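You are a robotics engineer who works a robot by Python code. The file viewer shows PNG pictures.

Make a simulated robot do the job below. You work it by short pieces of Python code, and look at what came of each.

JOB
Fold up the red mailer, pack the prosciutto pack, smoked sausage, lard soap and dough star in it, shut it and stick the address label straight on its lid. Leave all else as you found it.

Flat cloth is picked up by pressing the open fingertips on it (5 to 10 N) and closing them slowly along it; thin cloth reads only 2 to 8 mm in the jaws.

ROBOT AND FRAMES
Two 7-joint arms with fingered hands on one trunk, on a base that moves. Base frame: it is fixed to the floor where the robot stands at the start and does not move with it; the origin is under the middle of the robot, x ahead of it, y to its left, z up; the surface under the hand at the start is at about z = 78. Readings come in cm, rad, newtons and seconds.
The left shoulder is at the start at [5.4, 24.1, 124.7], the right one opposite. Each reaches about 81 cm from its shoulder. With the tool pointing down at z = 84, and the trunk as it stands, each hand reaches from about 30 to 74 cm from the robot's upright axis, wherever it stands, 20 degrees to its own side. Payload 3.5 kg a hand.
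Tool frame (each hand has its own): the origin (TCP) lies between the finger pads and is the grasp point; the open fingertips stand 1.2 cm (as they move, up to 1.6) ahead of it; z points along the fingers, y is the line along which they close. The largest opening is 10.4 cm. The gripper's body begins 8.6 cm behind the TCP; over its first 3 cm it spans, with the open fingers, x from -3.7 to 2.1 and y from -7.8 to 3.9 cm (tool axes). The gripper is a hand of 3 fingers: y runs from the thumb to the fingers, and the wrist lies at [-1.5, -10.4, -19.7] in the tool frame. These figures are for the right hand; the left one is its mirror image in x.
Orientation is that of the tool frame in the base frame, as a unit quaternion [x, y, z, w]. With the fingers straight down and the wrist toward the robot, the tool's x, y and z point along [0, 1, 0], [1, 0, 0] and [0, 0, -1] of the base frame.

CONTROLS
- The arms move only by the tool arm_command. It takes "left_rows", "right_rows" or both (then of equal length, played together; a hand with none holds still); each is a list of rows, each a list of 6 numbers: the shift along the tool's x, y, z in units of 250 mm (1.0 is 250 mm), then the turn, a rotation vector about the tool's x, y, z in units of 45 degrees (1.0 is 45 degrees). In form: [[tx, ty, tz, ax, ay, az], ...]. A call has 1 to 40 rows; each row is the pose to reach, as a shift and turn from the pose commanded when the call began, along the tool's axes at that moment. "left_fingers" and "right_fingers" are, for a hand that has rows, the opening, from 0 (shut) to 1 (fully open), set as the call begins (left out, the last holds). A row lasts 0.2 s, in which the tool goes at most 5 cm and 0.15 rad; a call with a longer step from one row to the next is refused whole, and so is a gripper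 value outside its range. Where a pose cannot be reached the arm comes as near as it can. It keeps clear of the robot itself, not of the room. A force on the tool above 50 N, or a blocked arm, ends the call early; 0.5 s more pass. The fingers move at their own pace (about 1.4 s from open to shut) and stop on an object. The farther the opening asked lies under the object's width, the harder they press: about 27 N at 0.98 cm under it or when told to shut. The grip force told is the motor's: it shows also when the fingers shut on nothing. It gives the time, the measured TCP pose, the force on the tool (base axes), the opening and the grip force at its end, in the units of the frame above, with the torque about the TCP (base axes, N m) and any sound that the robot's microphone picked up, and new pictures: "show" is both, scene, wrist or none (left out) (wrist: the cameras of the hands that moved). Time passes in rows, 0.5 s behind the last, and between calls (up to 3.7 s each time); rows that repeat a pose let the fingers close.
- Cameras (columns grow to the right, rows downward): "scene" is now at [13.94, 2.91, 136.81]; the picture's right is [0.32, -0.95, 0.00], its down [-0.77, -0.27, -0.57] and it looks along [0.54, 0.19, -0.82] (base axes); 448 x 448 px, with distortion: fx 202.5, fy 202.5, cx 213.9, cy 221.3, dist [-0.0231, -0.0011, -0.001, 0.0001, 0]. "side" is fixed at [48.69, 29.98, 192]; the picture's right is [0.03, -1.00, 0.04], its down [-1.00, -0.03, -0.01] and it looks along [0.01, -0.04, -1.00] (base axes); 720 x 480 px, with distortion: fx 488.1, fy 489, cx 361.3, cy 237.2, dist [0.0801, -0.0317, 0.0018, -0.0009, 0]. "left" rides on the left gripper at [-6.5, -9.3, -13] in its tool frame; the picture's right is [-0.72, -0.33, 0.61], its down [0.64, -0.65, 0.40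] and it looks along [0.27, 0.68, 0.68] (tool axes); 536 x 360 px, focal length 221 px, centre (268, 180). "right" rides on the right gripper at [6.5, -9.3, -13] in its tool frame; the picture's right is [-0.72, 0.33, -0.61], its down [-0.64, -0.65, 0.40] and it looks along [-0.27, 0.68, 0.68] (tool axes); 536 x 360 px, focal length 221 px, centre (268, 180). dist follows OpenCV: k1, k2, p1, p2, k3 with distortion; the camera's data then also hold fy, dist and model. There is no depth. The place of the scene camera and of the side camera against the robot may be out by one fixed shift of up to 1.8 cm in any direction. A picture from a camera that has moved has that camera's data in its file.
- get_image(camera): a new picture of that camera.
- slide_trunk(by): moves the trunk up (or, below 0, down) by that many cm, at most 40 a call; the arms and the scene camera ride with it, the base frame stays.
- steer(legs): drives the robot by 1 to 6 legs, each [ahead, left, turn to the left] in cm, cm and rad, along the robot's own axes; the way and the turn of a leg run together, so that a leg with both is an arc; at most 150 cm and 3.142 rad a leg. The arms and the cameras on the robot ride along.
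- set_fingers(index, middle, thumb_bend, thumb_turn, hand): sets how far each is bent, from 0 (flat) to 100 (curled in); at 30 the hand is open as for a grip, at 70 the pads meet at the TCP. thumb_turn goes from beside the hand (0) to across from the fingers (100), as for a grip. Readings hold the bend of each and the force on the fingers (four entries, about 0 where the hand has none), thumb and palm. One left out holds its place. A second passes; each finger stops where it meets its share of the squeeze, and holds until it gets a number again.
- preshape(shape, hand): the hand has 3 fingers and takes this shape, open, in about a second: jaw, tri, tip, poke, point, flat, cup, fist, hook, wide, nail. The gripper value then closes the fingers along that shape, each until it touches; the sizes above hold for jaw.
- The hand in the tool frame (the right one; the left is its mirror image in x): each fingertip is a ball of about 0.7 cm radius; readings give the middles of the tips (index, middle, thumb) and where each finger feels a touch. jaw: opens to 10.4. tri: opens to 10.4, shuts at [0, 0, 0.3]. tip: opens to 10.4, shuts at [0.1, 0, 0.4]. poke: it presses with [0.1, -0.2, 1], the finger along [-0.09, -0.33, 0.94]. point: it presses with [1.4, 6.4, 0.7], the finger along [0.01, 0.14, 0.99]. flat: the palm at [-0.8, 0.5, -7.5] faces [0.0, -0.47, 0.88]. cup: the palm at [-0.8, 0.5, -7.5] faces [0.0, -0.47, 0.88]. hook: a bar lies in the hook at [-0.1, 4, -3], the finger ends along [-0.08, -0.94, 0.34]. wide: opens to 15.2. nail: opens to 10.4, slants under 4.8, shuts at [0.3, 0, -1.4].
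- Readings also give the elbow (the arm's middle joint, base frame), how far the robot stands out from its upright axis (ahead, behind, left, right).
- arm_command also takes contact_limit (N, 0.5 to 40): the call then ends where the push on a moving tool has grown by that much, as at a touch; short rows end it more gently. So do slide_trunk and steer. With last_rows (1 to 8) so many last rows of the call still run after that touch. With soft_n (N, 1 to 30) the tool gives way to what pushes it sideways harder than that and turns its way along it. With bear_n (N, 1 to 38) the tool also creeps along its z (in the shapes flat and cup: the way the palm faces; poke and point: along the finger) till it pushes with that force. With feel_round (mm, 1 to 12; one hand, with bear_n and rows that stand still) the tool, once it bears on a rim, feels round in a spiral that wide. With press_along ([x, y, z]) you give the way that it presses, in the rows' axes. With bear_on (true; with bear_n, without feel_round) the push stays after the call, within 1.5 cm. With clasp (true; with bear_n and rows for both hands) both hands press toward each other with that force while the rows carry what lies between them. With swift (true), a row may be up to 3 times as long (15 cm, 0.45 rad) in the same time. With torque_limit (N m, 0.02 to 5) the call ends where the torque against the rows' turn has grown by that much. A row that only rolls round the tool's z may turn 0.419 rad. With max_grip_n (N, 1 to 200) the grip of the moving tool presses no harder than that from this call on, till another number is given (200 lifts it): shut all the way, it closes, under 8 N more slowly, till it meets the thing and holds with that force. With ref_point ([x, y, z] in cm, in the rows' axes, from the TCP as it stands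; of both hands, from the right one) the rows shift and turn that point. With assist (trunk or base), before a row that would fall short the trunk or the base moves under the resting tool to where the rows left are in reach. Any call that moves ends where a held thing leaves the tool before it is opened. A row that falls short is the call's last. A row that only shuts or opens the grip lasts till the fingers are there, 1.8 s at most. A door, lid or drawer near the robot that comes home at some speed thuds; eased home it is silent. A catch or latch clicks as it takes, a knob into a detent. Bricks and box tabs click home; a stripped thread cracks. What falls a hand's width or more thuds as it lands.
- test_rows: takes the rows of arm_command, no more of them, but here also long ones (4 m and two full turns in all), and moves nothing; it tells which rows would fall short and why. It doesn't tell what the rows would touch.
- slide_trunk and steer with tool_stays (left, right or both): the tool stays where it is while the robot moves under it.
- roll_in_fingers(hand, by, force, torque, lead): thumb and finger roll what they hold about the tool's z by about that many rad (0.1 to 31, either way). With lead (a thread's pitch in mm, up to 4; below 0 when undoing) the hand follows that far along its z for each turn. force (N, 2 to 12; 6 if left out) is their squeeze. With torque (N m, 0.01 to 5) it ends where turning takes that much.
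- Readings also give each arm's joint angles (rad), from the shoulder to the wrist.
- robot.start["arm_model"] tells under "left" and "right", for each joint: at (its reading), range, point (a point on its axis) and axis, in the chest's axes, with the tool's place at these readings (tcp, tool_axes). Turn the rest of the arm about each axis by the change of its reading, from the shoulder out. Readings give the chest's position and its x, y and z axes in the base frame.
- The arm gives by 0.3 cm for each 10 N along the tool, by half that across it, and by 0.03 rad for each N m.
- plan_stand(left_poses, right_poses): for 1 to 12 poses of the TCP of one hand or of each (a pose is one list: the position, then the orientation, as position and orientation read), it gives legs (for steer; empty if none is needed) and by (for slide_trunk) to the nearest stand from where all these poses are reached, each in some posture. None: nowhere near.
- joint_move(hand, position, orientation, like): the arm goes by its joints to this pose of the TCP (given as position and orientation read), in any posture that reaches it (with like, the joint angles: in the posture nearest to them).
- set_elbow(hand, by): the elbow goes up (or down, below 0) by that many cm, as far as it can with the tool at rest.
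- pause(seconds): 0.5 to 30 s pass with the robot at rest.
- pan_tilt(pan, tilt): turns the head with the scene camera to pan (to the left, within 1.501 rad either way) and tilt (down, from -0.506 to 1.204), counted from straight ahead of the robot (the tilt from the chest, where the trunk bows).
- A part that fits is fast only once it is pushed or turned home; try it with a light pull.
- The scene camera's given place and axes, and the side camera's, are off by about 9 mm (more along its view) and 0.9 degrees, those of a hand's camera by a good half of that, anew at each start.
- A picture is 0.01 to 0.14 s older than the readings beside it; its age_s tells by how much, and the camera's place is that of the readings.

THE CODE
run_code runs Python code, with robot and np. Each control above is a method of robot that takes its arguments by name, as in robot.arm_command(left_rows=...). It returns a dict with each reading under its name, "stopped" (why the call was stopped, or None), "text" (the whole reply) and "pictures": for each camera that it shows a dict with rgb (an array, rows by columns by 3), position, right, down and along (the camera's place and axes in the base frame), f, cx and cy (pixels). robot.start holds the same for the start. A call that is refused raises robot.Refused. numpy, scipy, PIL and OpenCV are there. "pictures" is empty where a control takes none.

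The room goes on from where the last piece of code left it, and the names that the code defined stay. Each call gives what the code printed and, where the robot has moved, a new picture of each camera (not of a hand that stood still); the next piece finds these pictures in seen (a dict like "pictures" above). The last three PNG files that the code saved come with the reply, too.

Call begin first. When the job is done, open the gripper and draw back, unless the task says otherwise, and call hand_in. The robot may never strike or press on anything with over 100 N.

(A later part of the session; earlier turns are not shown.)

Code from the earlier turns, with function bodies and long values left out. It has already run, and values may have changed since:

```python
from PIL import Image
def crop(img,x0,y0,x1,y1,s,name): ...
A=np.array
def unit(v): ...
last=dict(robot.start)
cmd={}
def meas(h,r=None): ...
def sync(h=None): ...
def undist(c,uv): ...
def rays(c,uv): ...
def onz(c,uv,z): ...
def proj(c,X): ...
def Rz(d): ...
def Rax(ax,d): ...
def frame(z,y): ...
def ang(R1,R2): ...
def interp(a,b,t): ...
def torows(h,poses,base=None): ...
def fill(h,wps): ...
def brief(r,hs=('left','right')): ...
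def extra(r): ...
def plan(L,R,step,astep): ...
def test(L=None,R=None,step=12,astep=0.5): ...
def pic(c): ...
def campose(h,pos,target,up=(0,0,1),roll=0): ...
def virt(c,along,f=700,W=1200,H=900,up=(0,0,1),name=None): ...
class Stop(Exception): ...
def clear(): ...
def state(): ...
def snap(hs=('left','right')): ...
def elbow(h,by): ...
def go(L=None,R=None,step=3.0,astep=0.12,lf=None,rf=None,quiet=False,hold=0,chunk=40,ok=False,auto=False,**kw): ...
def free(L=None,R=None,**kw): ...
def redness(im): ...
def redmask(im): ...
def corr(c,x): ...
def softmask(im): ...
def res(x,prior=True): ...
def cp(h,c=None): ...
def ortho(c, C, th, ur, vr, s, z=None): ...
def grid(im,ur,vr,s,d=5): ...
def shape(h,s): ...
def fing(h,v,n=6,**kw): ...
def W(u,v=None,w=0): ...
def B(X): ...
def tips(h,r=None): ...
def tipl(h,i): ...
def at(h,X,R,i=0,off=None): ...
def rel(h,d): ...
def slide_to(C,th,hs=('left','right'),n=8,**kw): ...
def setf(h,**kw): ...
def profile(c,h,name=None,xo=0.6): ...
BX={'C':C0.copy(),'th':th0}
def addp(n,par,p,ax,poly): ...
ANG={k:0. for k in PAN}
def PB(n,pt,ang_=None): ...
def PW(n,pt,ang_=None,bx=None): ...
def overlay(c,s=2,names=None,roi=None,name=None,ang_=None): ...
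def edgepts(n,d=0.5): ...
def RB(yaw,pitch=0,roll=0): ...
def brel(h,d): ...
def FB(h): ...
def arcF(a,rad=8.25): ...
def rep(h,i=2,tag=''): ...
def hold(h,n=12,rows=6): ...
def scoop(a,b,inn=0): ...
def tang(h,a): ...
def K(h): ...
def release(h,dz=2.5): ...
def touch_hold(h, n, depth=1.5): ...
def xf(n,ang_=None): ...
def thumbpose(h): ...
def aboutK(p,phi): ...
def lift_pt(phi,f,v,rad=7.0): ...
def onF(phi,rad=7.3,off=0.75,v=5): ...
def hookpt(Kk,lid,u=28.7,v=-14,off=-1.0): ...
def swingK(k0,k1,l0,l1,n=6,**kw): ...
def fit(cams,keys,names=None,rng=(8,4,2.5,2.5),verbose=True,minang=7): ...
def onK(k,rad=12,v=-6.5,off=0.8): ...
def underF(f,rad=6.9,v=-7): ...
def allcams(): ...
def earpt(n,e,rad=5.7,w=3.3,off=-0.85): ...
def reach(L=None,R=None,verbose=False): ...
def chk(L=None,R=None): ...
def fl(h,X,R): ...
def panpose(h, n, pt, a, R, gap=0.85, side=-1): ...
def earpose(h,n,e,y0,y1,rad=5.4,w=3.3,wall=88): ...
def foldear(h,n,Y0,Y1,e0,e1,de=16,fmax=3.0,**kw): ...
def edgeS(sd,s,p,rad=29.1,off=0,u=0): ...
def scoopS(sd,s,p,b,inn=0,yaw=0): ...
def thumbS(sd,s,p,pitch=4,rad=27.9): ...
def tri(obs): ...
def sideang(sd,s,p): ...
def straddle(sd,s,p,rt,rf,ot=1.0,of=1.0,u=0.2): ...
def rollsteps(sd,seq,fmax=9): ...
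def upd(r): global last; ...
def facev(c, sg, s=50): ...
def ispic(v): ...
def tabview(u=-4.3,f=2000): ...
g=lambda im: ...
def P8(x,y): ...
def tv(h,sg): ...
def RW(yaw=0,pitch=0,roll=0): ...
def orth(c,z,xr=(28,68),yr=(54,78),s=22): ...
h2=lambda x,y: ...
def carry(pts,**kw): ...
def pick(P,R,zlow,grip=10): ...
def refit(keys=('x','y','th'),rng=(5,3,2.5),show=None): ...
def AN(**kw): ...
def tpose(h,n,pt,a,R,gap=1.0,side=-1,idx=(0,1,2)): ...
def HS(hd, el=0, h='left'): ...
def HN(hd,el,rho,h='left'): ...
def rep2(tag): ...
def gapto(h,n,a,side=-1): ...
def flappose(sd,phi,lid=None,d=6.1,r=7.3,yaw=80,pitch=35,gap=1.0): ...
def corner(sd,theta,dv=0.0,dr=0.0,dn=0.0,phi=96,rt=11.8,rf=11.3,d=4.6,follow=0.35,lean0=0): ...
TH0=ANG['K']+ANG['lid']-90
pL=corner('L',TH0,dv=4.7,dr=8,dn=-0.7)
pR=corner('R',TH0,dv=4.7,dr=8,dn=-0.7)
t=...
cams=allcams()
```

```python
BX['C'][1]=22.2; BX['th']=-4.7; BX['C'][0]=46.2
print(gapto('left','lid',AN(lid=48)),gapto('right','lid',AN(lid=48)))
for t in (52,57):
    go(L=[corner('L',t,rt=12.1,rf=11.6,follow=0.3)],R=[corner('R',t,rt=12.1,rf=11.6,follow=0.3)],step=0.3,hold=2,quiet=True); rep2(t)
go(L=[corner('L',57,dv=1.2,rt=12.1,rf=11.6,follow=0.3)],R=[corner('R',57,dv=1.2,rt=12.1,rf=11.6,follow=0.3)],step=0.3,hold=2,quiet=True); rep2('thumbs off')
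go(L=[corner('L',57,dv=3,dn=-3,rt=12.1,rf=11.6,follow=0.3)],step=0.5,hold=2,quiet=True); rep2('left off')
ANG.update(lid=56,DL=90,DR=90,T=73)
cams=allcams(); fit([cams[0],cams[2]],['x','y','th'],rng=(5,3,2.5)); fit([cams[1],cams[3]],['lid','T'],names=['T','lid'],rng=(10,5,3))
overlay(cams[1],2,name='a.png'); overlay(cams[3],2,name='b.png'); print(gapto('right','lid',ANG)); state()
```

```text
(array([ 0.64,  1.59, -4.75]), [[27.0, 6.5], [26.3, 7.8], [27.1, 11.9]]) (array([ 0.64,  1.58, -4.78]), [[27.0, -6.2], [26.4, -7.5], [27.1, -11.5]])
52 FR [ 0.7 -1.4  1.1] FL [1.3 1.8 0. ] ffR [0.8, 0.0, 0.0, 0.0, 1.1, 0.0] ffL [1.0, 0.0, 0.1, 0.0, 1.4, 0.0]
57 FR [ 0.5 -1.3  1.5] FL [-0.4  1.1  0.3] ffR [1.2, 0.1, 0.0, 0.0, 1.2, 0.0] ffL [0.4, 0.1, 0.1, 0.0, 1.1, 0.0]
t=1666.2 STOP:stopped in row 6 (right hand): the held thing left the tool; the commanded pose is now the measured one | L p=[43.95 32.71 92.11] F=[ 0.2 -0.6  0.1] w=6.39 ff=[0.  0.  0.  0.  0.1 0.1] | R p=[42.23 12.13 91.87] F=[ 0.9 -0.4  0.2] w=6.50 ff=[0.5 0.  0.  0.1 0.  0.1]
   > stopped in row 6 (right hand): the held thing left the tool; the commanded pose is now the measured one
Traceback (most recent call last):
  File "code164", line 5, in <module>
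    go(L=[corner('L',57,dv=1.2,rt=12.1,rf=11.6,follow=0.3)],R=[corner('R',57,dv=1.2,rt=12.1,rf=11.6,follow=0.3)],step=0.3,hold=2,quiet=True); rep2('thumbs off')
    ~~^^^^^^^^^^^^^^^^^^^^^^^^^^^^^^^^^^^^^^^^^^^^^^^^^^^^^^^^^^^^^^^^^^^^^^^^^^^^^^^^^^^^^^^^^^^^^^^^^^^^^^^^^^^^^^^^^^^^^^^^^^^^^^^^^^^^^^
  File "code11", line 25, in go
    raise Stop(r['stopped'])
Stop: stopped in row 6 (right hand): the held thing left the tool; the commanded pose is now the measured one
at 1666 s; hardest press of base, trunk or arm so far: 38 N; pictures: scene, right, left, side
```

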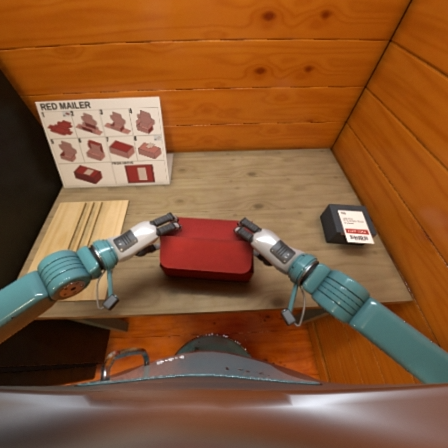

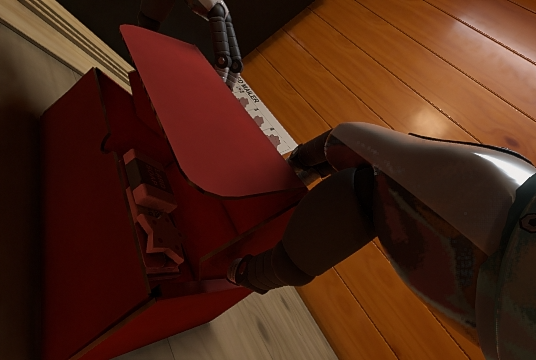

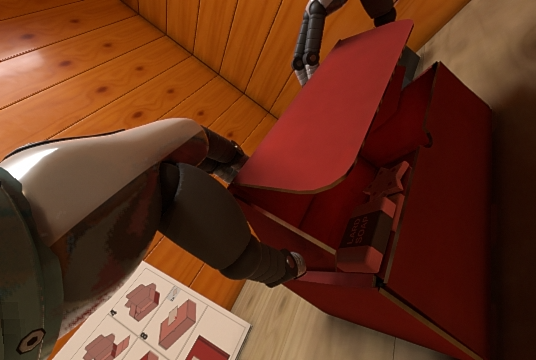

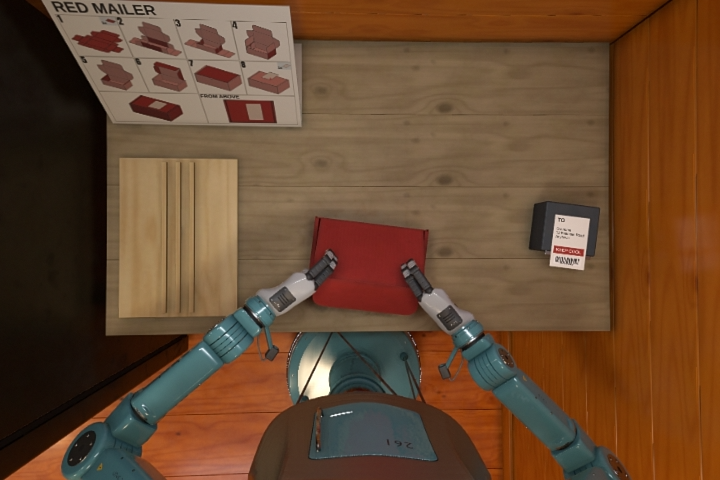

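```python
go(L=[corner('L',57,dv=3,dn=-3,rt=12.1,rf=11.6,follow=0.3)],step=0.5,hold=2,quiet=True,ok=True); rep2('left off')
ANG.update(lid=54,DL=90,DR=90,T=73); BX['C'][0]=45.5
cams=allcams(); fit([cams[0],cams[2]],['x','y','th'],names=['base','K','SL','SR','F'],rng=(5,3,2.5)); fit([cams[1],cams[3]],['lid','T'],names=['T','lid'],rng=(10,5,3))
overlay(cams[1],2,name='a.png'); overlay(cams[3],2,name='b.png'); overlay(cams[0],4,roi=(250,190,490,340),name='c.png'); print(gapto('right','lid',ANG)); state()
```

```text
left off FR [ 0.7 -0.6  1.5] FL [ 0.4  0.3 -0.2] ffR [2.1, 0.0, 0.0, 0.1, 0.0, 0.0] ffL [0.1, 0.0, 0.0, 0.1, 0.1, 0.1]
fit x=45.16(0.1) y=22.10(0.1) th=-4.89(0.5) n 231 med 0.33
fit lid=51.88(0.2) T=74.50(1.3) n 202 med 0.92
(array([ 0.7 ,  1.63, -5.12]), [[27.0, -7.2], [26.3, -8.3], [27.0, -12.5]])
left [45.78 34.5  94.29] z [ 0.5  -0.37 -0.78] y [ 0.43 -0.68  0.59] elb [12.97, 69.33, 105.92] q [0.169, 0.934, -0.648, 2.171, 0.644, -0.26, -0.072] jaw 6.39
right [42.25 12.16 91.92] z [ 0.55  0.28 -0.78] y [0.54 0.59 0.6 ] elb [6.69, -20.54, 101.55] q [-0.099, 0.716, -0.576, 2.271, -0.016, -0.4, 0.304] jaw 6.62
clear [4.52 7.98] chest [7.04, 22.11, 125.41]
at 1668 s; hardest press of base, trunk or arm so far: 38 N; pictures: scene, left, side, a.png, b.png, c.png
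```

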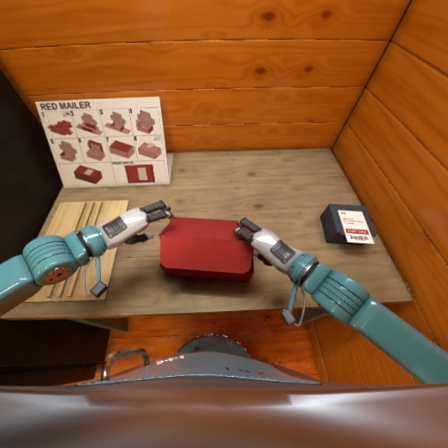

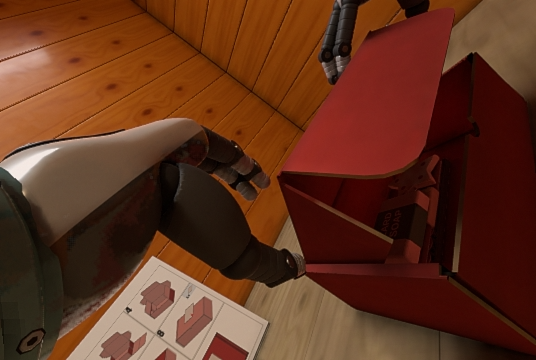

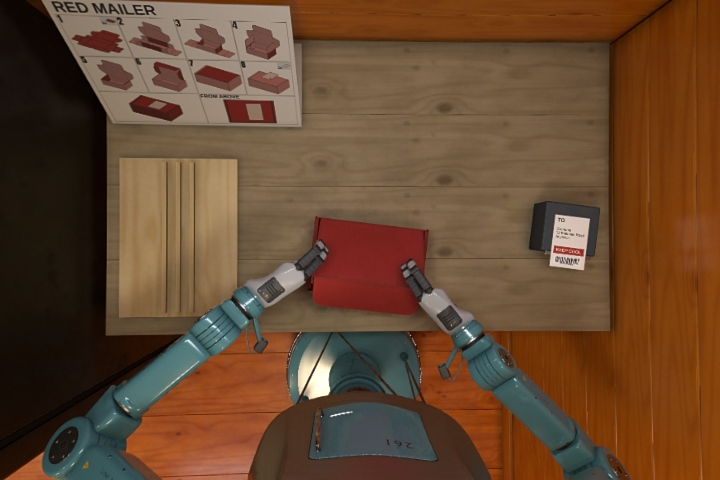

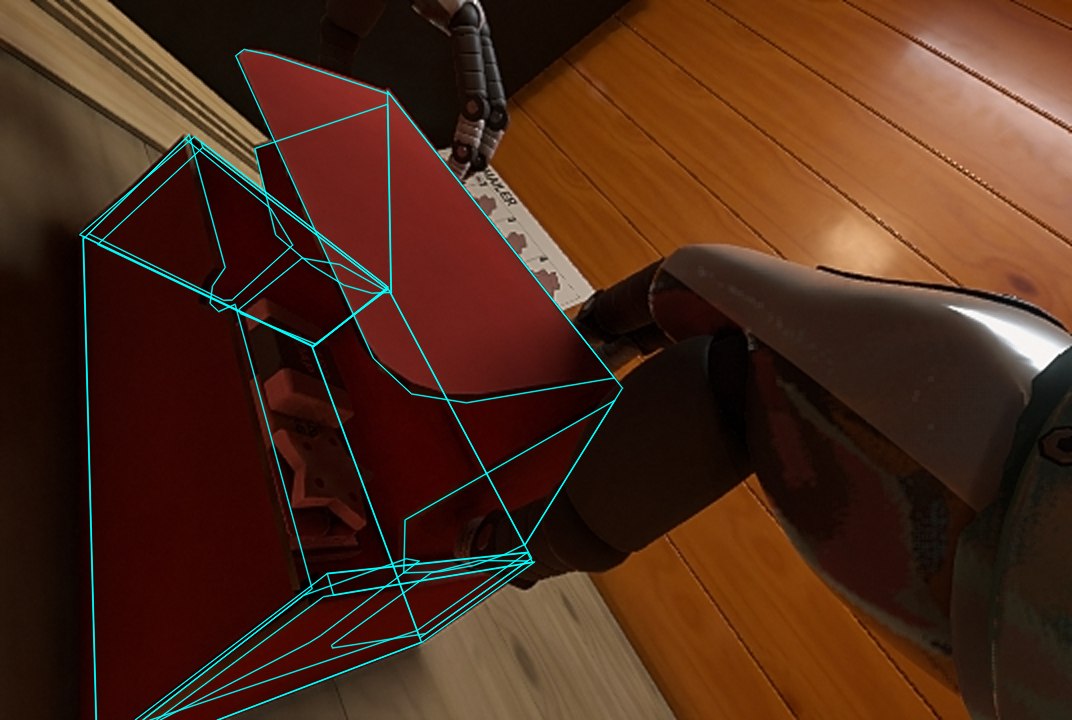

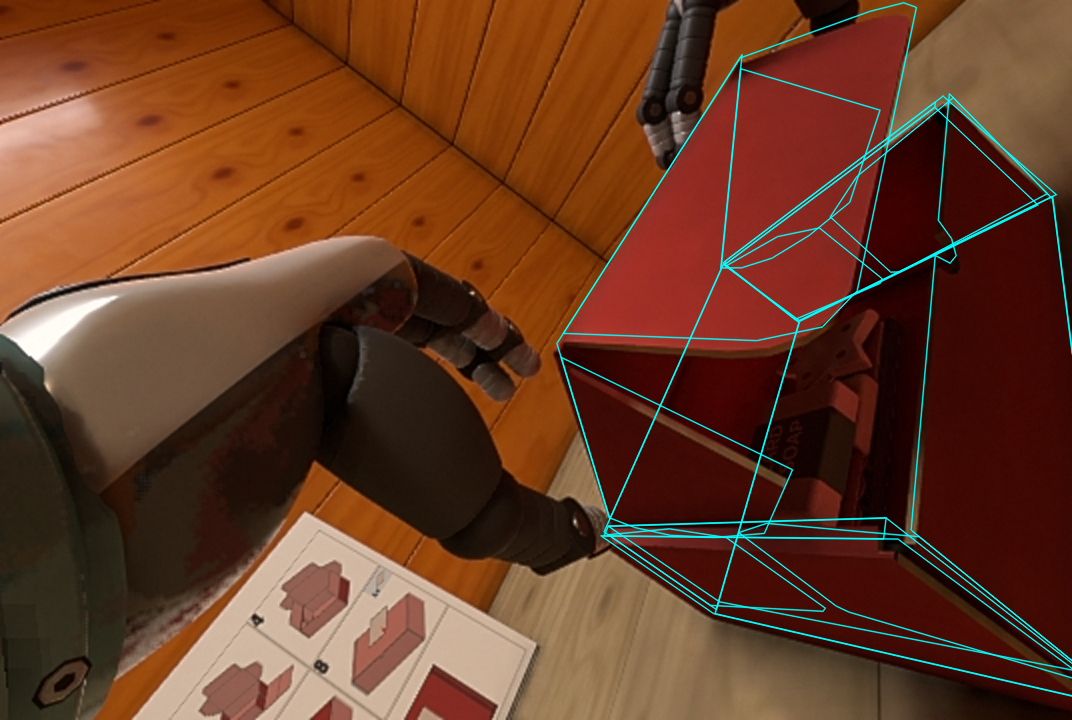

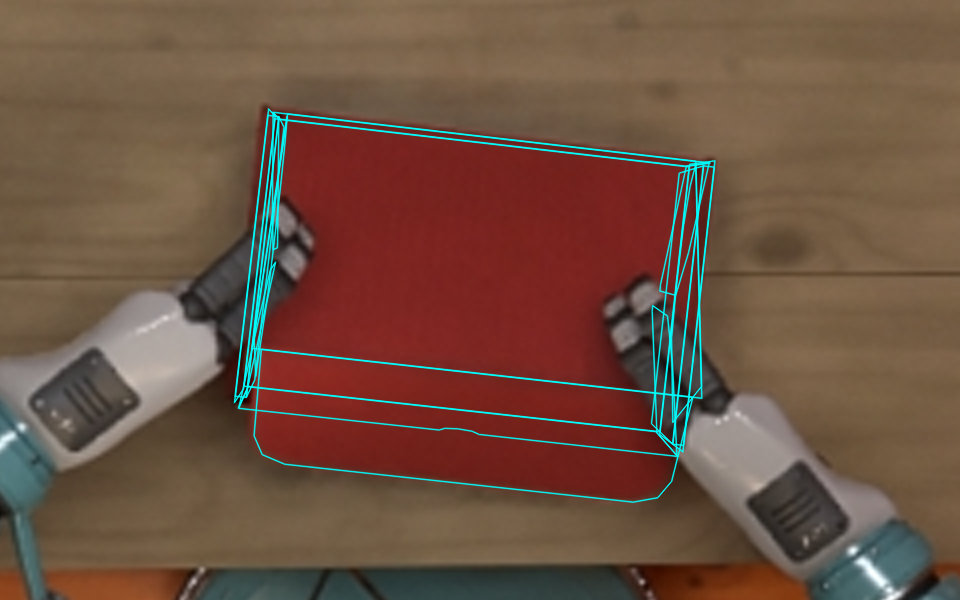

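```python
elbow('left',-5)
free(L=[(W(-1,15,20),RB(-65,15))],quiet=True); fing('left',0.0,n=6)
ix0=tips('right')[0].copy()
r=upd(robot.steer(legs=[[-5,0,0]],tool_stays='right')); print(r['stopped'],r['robot x, y, heading']); sync('left')
print(tips('right')[0]-ix0, meas('right')[0]-cmd['right'][0]); sync('right'); rep2('steered'); state()
ix=tips('right')[0].copy(); Rc=cmd['right'][1]; Rn=RB(80,5)
from scipy.spatial.transform import Rotation as Rot, Slerp
sl=Slerp([0,1],Rot.from_matrix([Rc,Rn]))
ps=[at('right',ix,sl(t).as_matrix(),0) for t in (0.25,0.5,0.75,1)]
for p in ps: print(B(p[0]+A(last['right_fingertips'])@p[1].T).round(1).tolist())
print(reach(R=ps))
```

```text
left elbow [9.48, 64.95, 101.52] [8.92 7.98] None
left 0.0 bend [71.0, 72.0, 73.0, 100.0] tips [[-0.61, 0.15, 0.4], [0.91, 0.12, 0.28], [0.12, -0.24, 0.14]] w 0.0 g 27.1 F [-1.3, 0.2, -0.1] ff [0.0, 0.0, 0.0, 0.0, 0.0, 0.0]
None [-1.11, 22.06, 0.007]
[ 0.13  0.11 -0.01] [0.16 0.13 0.  ]
steered FR [0.1 0.7 1.2] FL [-0.2  0.6 -0.2] ffR [0.6, 0.0, 0.0, 0.0, 0.0, 0.0] ffL [0.0, 0.1, 0.1, 0.1, 0.0, 0.1]
left [40.54 37.2  98.27] z [ 0.1  -0.24 -0.97] y [ 0.33 -0.91  0.26] elb [15.13, 67.87, 107.29] q [0.508, 0.846, -0.482, 2.065, 1.426, -1.094, -0.531] jaw 0.0
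right [42.39 12.26 91.87] z [ 0.55  0.28 -0.78] y [0.54 0.59 0.6 ] elb [6.95, -20.37, 101.31] q [0.108, 0.71, -0.648, 2.14, 0.098, -0.401, 0.298] jaw 6.59
clear [5.74 8.36] chest [2.13, 22.07, 125.45]
[[-0.2, -7.0, 15.4], [1.2, -8.0, 15.7], [-3.3, -13.3, 11.9]]
[[-0.2, -7.0, 15.4], [1.3, -7.7, 15.7], [-2.8, -14.0, 12.9]]
[[-0.2, -7.0, 15.4], [1.4, -7.5, 15.6], [-2.0, -14.5, 13.9]]
[[-0.2, -7.0, 15.4], [1.5, -7.3, 15.5], [-1.0, -14.8, 14.8]]
True
at 1677 s; hardest press of base, trunk or arm so far: 38 N; pictures: scene, left, side
```

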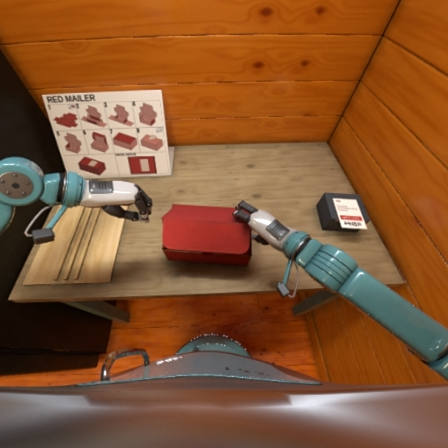

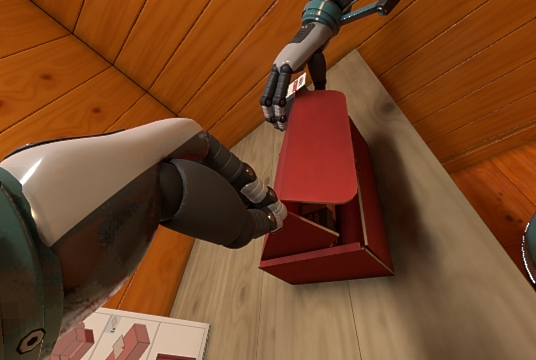

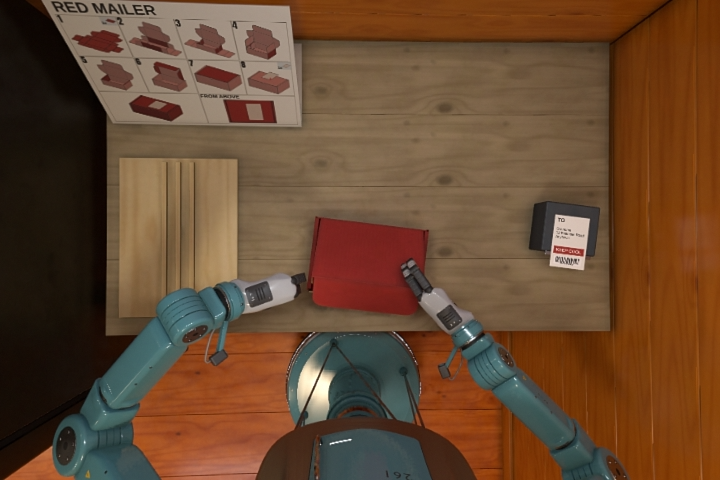

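```python
free(R=ps,step=1.0,astep=0.06,quiet=True,ok=True); rep2('turned')
RT=Rax(Rz(BX['th'])@A([0,1,0]),-14)@RB(-85,0); print(RT[:,2])
cams=allcams(); fit([cams[0],cams[2]],['x','y','th'],names=['base','K','SL','SR','F'],rng=(5,3,2.5)); fit([cams[1],cams[3]],['lid','T'],names=['T','lid'],rng=(10,5,3))
print(gapto('right','lid',ANG))
def tuckpose(theta,T,d=5.5,gap=1.0,v=-2.0): return tpose('left','T',[31.5+d,v,0],AN(lid=theta,T=T),RT,gap=gap)
pa=tuckpose(ANG['lid'],ANG['T'],gap=4); print(B(pa[0]),B(tuckpose(57,106)[0]),B(tuckpose(66,104)[0]))
path=[(W(-9,10,22),RT),(pa[0]+[0,0,3],RT),pa]
print(reach(L=path+[tuckpose(57,106),tuckpose(66,104)]))
free(L=path,quiet=True); state(); rep2('front')
cams=allcams(); overlay(cams[1],2,name='a.png'); overlay(cams[3],2,name='b.png')
```

```text
right elbow [12.7, -22.34, 104.09] [5.74 6.26] None
turned FR [ 0.7 -0.3  2.4] FL [0.7 1.7 0.1] ffR [1.8, 0.0, 0.0, 0.1, 0.1, 0.2] ffL [0.1, 0.0, 0.0, 0.0, 0.1, 0.0]
[ 0.24 -0.02 -0.97]
fit x=45.20(0.1) y=22.11(0.1) th=-5.03(0.5) n 234 med 0.33
fit lid=52.14(0.3) T=74.01(0.4) n 119 med 0.3
(array([ 0.78,  1.79, -0.23]), [[26.9, -7.1], [25.5, -7.3], [27.1, -14.8]])
[-11.49  -2.    18.16] [-8.47 -2.   12.1 ] [-9.06 -2.    9.63]
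True
left [33.51 21.11 96.43] z [ 0.24 -0.02 -0.97] y [-0.   -1.    0.02] elb [23.01, 56.06, 103.59] q [0.756, 0.412, -0.988, 2.208, 0.85, -1.381, -0.298] jaw 0.0
right [44.01 11.21 93.81] z [ 0.02  0.09 -1.  ] y [0.25 0.96 0.09] elb [22.23, -19.95, 108.55] q [0.848, 0.714, -0.897, 1.82, 1.358, -1.108, -0.517] jaw 6.48
clear [18.34  8.56] chest [2.08, 22.07, 125.43]
front FR [1.  0.8 0.6] FL [-0.   0.4 -0.4] ffR [1.4, 0.0, 0.0, 0.1, 0.0, 0.0] ffL [0.1, 0.0, 0.1, 0.0, 0.1, 0.1]
at 1688 s; hardest press of base, trunk or arm so far: 38 N; pictures: scene, right, left, side, a.png, b.png
```

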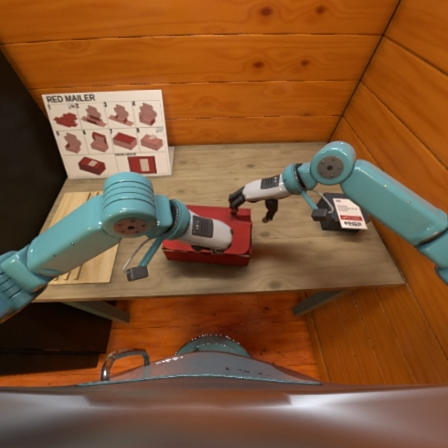

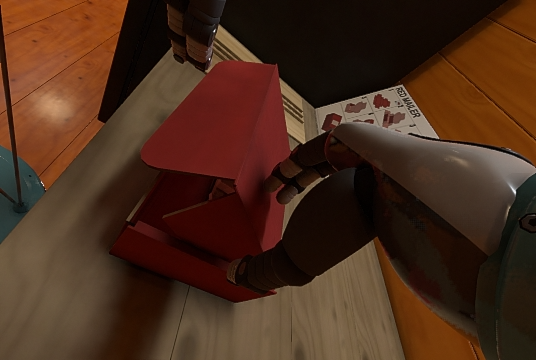

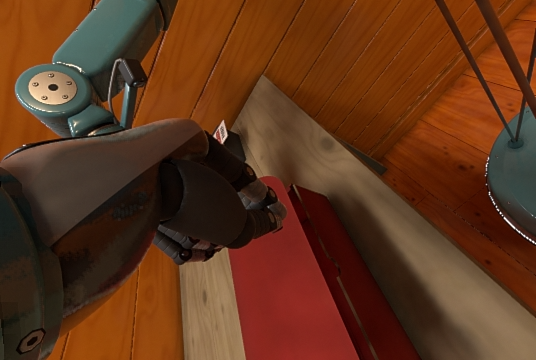

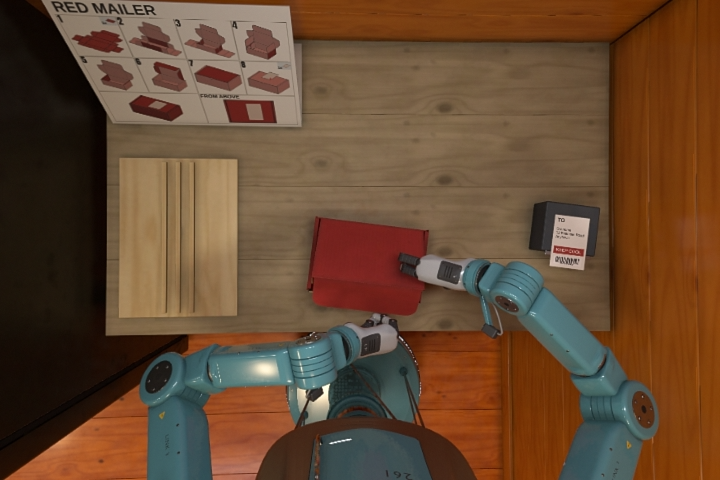

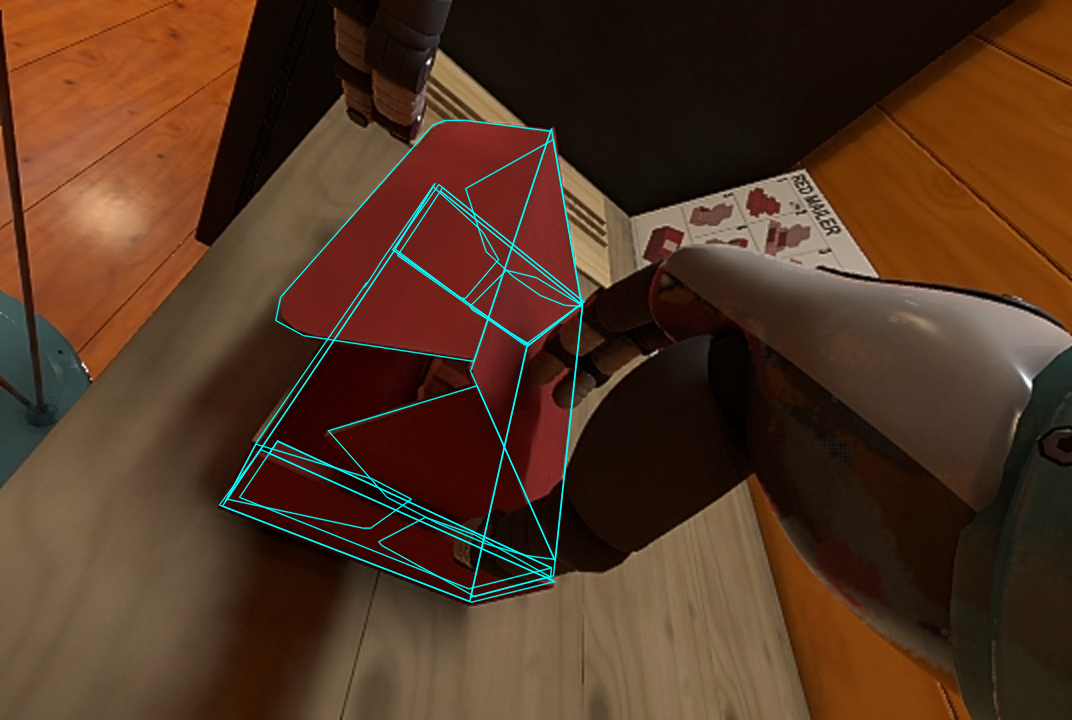

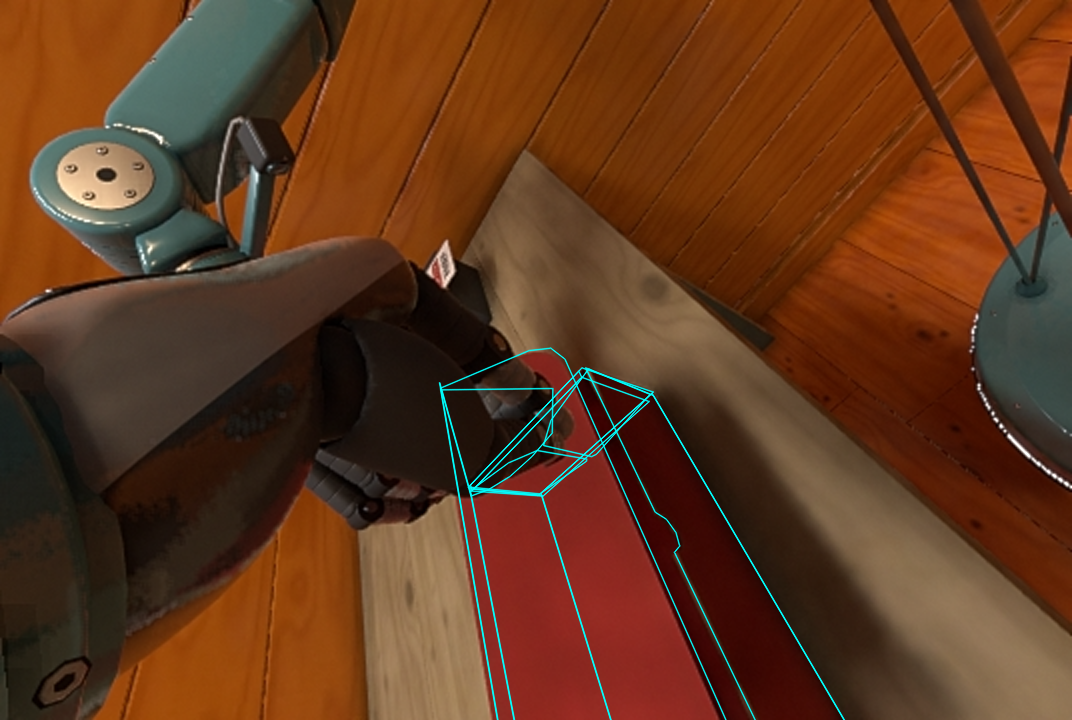

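```python
RR=cmd['right'][1]
def lidpose(theta,r=26.9,v=-7.0,gap=0.78): return at('right',PW('lid',[r,v,-gap],AN(lid=theta)),RR,0)
for th_,T in ((52.5,74),(53,84),(54,94),(55,101),(56,107)):
    go(L=[tuckpose(th_,T,gap=0.85)],R=[lidpose(th_)],step=0.3,hold=2,quiet=True,ok=True); rep2((th_,T))
ANG.update(lid=56,T=105)
cams=allcams(); fit([cams[0],cams[2]],['x','y','th'],names=['base','K','SL','SR','F'],rng=(5,3,2.5)); fit([cams[1]],['lid','T'],names=['T','lid'],rng=(10,5,3))
print(gapto('right','lid',ANG),gapto('left','T',ANG)); print(PB('T',[39.05,0,-0.25]))
overlay(cams[1],2,name='a.png'); overlay(cams[3],2,name='b.png'); overlay(cams[0],4,roi=(250,190,490,340),name='c.png')
```

```text
(52.5, 74) FR [0.8 0.7 0.9] FL [ 0.2 -0.3 -0. ] ffR [2.1, 0.0, 0.1, 0.1, 0.1, 0.0] ffL [0.0, 0.1, 0.1, 0.0, 0.1, 0.1]
(53, 84) FR [ 0.4 -0.   0.2] FL [-0.5 -0.1  1.2] ffR [0.2, 0.0, 0.0, 0.1, 0.0, 0.0] ffL [0.1, 0.0, 0.0, 0.0, 0.0, 0.0]
(54, 94) FR [-0.6  0.4 -0.2] FL [-1.3  0.2  2. ] ffR [0.1, 0.0, 0.0, 0.1, 0.0, 0.0] ffL [0.0, 0.0, 0.0, 0.1, 0.0, 0.1]
(55, 101) FR [0.  0.3 0.1] FL [-1.9 -0.6  2.2] ffR [0.1, 0.1, 0.0, 0.0, 0.0, 0.0] ffL [0.0, 0.0, 0.0, 0.0, 0.1, 0.0]
(56, 107) FR [ 0.5 -0.2 -0.1] FL [-1.8 -0.4  2.2] ffR [0.0, 0.0, 0.0, 0.0, 0.0, 0.0] ffL [0.0, 0.0, 0.1, 0.0, 0.0, 0.0]
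fit x=45.78(0.1) y=22.12(0.1) th=-5.54(0.5) n 263 med 0.43
fit lid=59.02(0.5) T=97.65(0.6) n 59 med 0.56
(array([ 0.96,  1.74, -0.04]), [[27.4, -7.0], [25.9, -7.3], [27.7, -14.9]]) (array([1.88, 0.75, 1.49]), [[37.2, -2.3], [36.1, -2.1], [36.5, -1.8]])
[-8.57  0.    9.34]
at 1696 s; hardest press of base, trunk or arm so far: 38 N; pictures: scene, right, left, side, a.png, b.png, c.png
```

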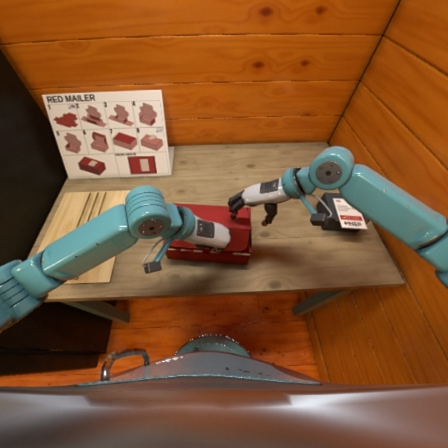

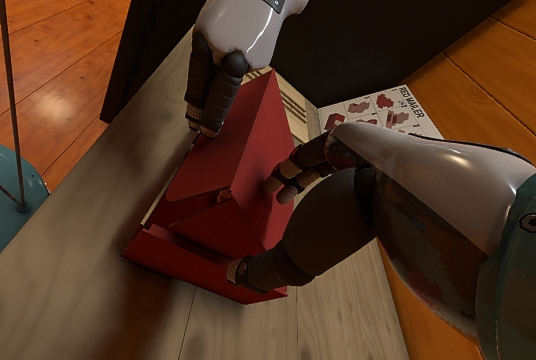

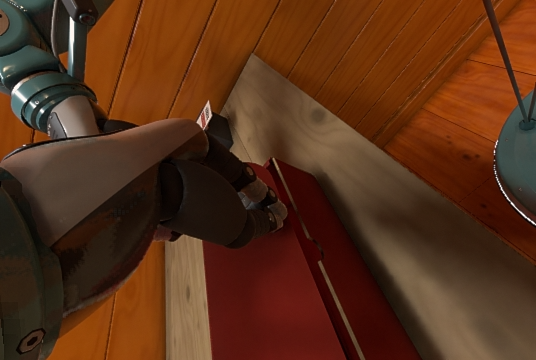

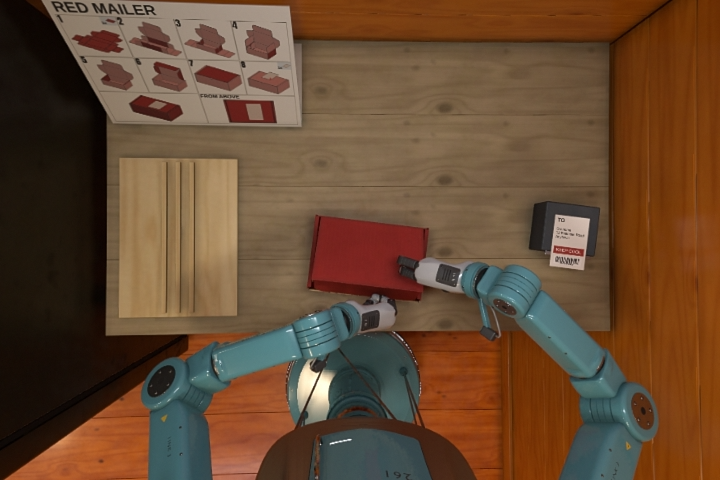

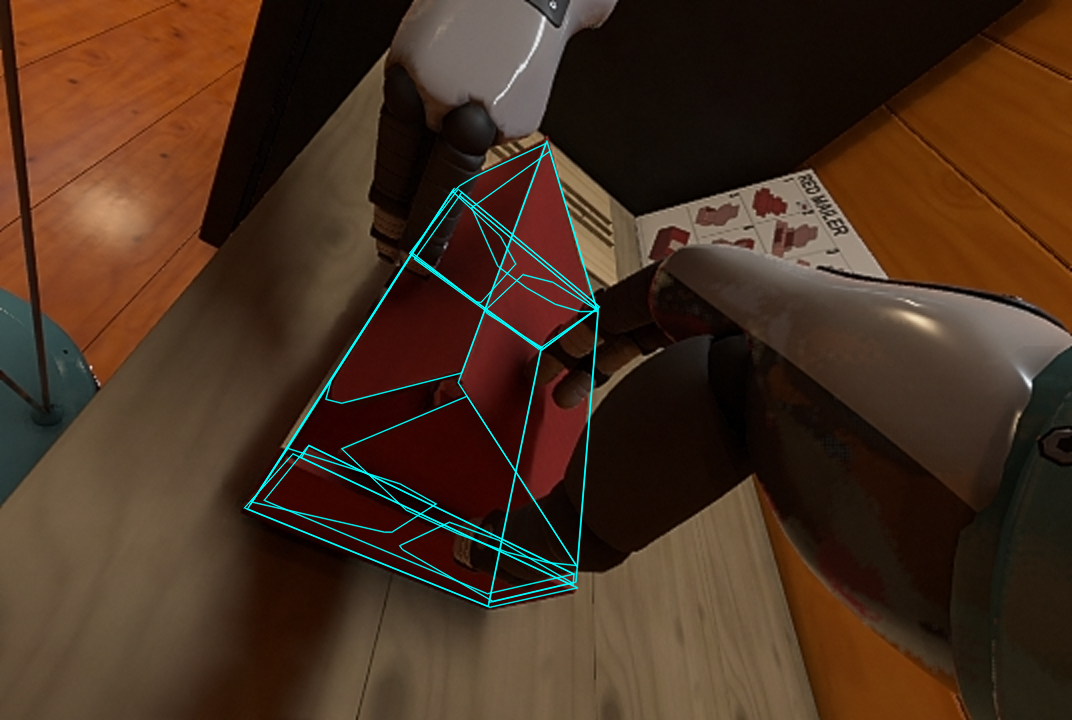

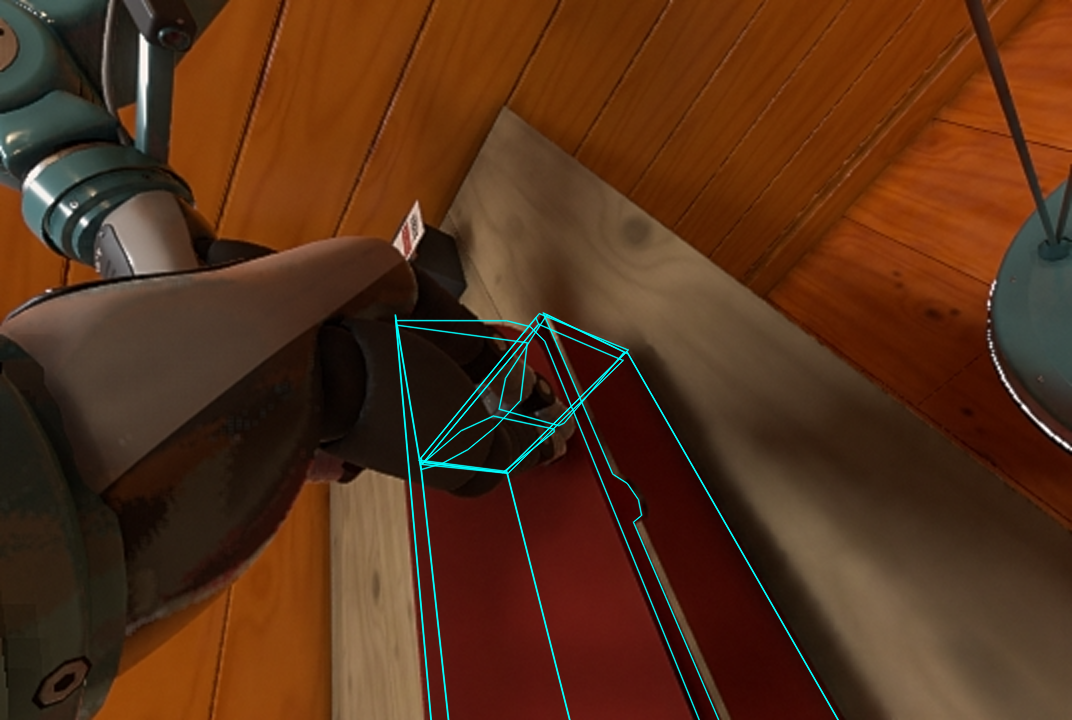

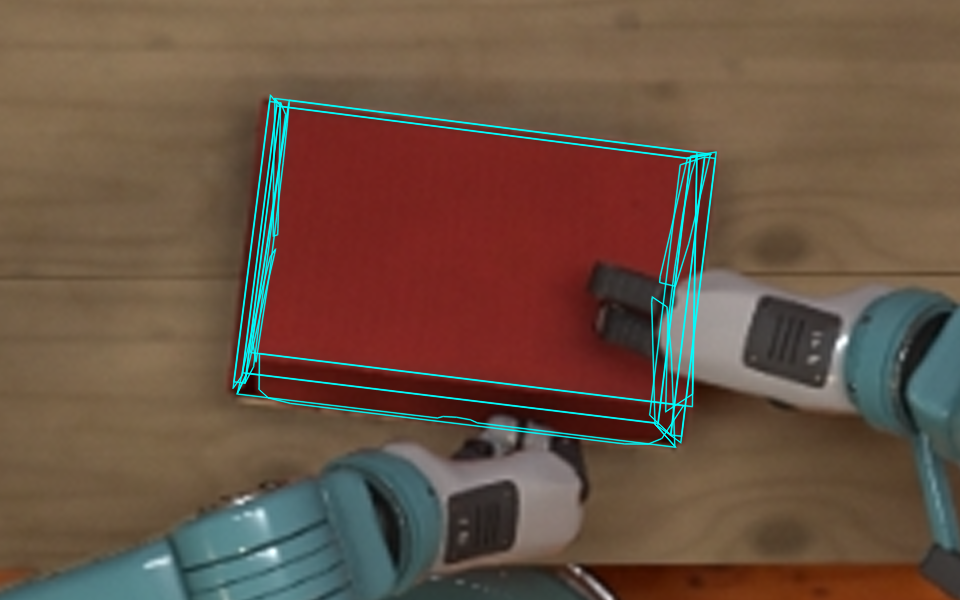

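```python
def look(T0=None):
    cams=allcams(); fit([cams[0],cams[2]],['x','y','th'],names=['base','K','SL','SR','F'],rng=(5,3,2.5)); fit([cams[1]],['lid','T'],names=['T','lid'],rng=(8,5,3))
    print(gapto('right','lid',ANG),gapto('left','T',ANG)); print('tuck tip',PB('T',[39.05,0,-0.25]).round(2))
    overlay(cams[1],3,roi=(90,40,330,310),name='a.png'); Image.fromarray(g(cams[3]['rgb'])).resize((1072,720),Image.BICUBIC).save('b.png'); overlay(cams[0],4,roi=(250,190,490,340),name='c.png')
    return cams
RR=cmd['right'][1]
go(R=[lidpose(59.3,r=27.2)],step=0.2,hold=2,quiet=True,ok=True); rep2('R on')
print(B(cmd['left'][0]),B(tuckpose(59,97.7,d=5.1,gap=0.75)[0]))
for th_,T,d in ((59.3,101,5.0),(59.3,104,4.9),(59.3,107,4.8)):
    go(L=[tuckpose(th_,T,d=d,gap=0.7)],R=[lidpose(th_,r=27.2)],step=0.15,hold=2,quiet=True,ok=True); rep2((th_,T))
ANG['T']=104
cams=look()
```

```text
R on FR [ 0.6 -0.3  3.4] FL [-2.2  0.4  0.2] ffR [2.8, 0.0, 0.0, 0.0, 0.0, 0.1] ffL [0.1, 0.0, 0.0, 0.0, 0.0, 0.0]
[-8.74 -2.15 12.28] [-8.83 -2.   12.27]
(59.3, 101) FR [1.7 0.4 2.1] FL [-3.  -0.9 -0. ] ffR [2.9, 0.0, 0.0, 0.0, 0.1, 0.0] ffL [0.0, 0.1, 0.0, 0.0, 0.0, 0.0]
(59.3, 104) FR [1.8 0.7 2.4] FL [-3.1 -0.9 -0.2] ffR [2.9, 0.1, 0.1, 0.0, 0.0, 0.0] ffL [0.0, 0.0, 0.1, 0.0, 0.0, 0.0]
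(59.3, 107) FR [2.1 0.7 2.4] FL [-3.4  0.7  0.1] ffR [2.9, 0.0, 0.0, 0.0, 0.0, 0.0] ffL [0.0, 0.0, 0.0, 0.0, 0.0, 0.0]
fit x=45.87(0.1) y=22.14(0.1) th=-5.82(0.5) n 258 med 0.42
fit lid=60.28(0.5) T=109.01(3.8) n 42 med 0.74
(array([0.87, 1.82, 0.07]), [[27.3, -7.0], [25.9, -7.3], [27.6, -14.9]]) (array([2.46, 1.14, 1.94]), [[36.6, -2.4], [35.9, -2.2], [36.1, -1.9]])
tuck tip [-7.17  0.    8.51]
at 1700 s; hardest press of base, trunk or arm so far: 38 N; pictures: scene, left, side, a.png, b.png, c.png
```

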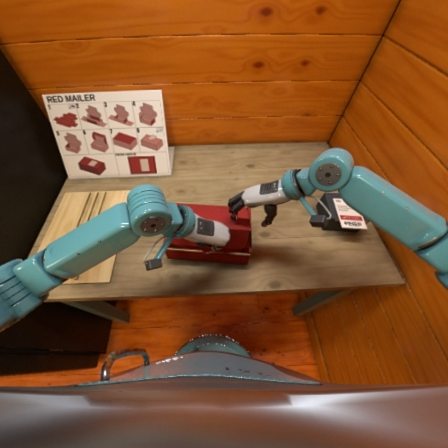

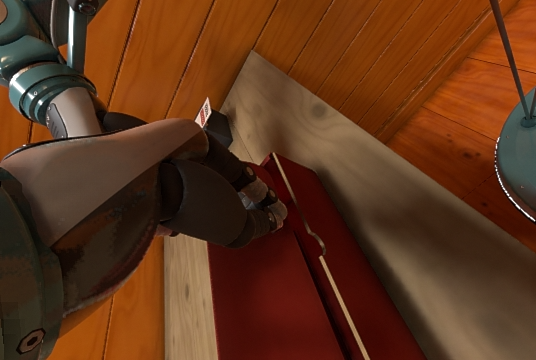

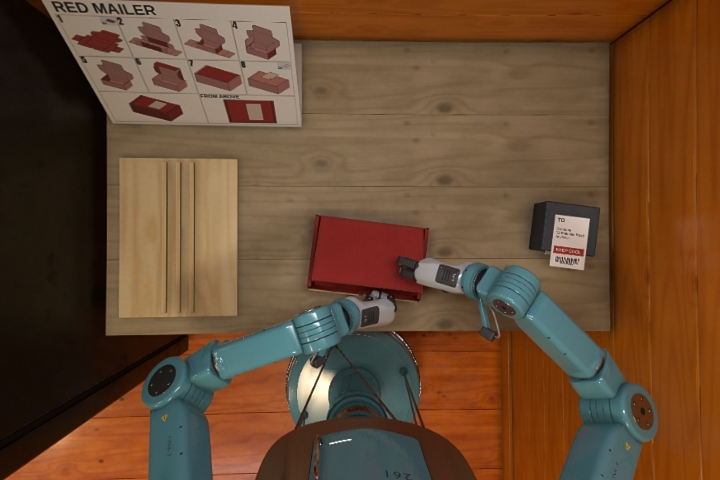

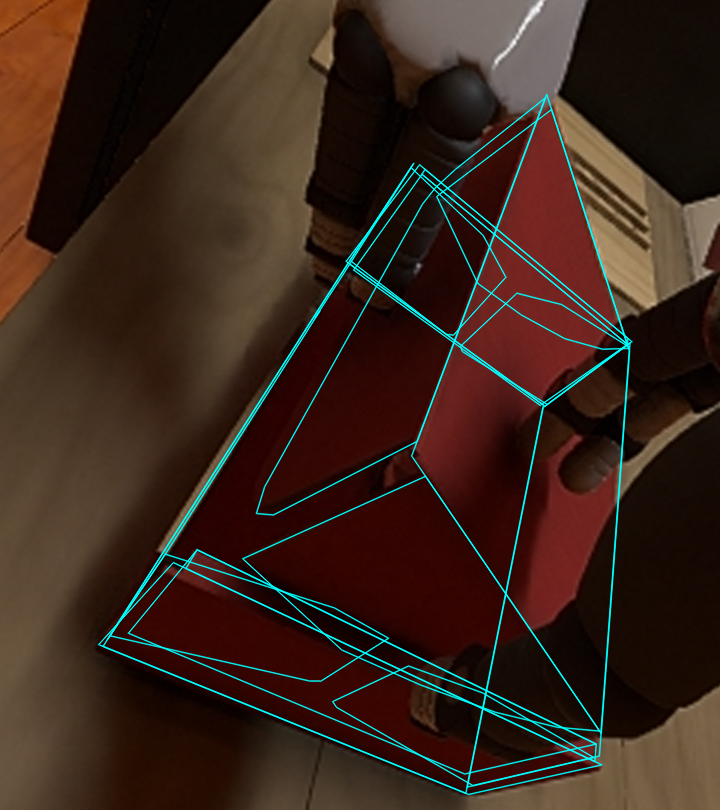

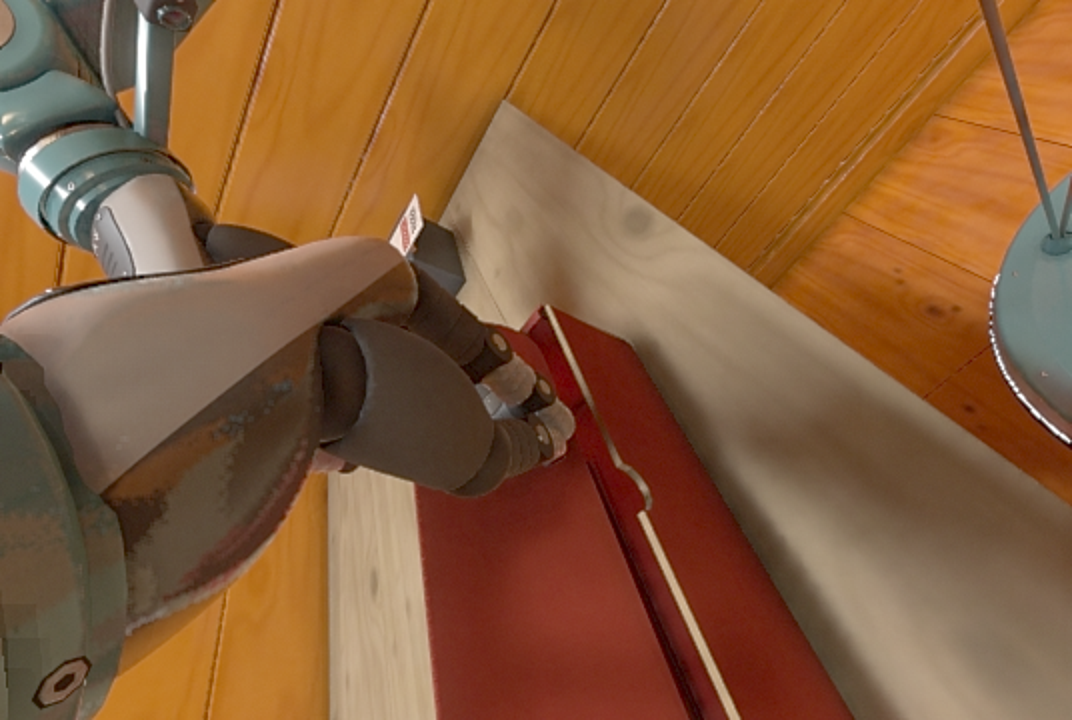

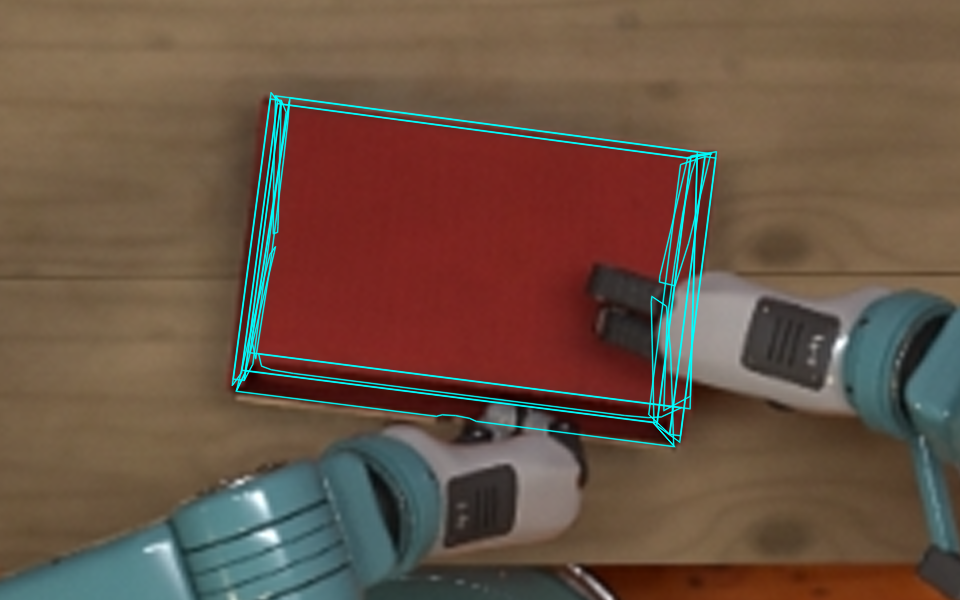

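```python
for th_,T,d in ((62,106.5,4.6),(65,105.5,4.3),(68,104.5,4.0)):
    pl=tuckpose(th_,T,d=d,gap=0.7)
    go(L=[pl],R=[lidpose(th_,r=27.2)],step=0.2,hold=2,quiet=True,ok=True); rep2((th_,T)); print(B(tips('left'))[:,2].round(1))
ANG.update(lid=68,T=104)
cams=look()
```

```text
(62, 106.5) FR [1.5 0.6 1.4] FL [-2.2  0.5  0.6] ffR [2.8, 0.1, 0.0, 0.1, 0.0, 0.0] ffL [0.0, 0.0, 0.0, 0.0, 0.0, 0.0]
[11.  11.4 11.4]
(65, 105.5) FR [ 0.7 -1.1  3.1] FL [-3.  -0.2 -0.8] ffR [3.2, 0.1, 0.1, 0.1, 0.0, 0.0] ffL [0.0, 0.0, 0.1, 0.1, 0.0, 0.0]
[10.4 10.9 10.9]
(68, 104.5) FR [ 2.3 -1.   2.9] FL [-2.6 -0.9 -0.7] ffR [3.2, 0.0, 0.0, 0.0, 0.0, 0.0] ffL [0.0, 0.0, 0.0, 0.0, 0.0, 0.1]
[10.  10.4 10.4]
fit x=45.92(0.1) y=22.11(0.1) th=-5.72(0.5) n 282 med 0.46
fit lid=67.22(0.9) T=113.63(3.4) n 31 med 0.74
(array([1.01, 1.6 , 0.07]), [[27.3, -6.8], [25.7, -7.2], [27.7, -14.8]]) (array([2.9 , 1.46, 2.29]), [[35.7, -2.2], [35.3, -2.1], [35.3, -1.8]])
tuck tip [-6.49  0.    6.66]
at 1704 s; hardest press of base, trunk or arm so far: 38 N; pictures: scene, right, left, side, a.png, b.png, c.png
```

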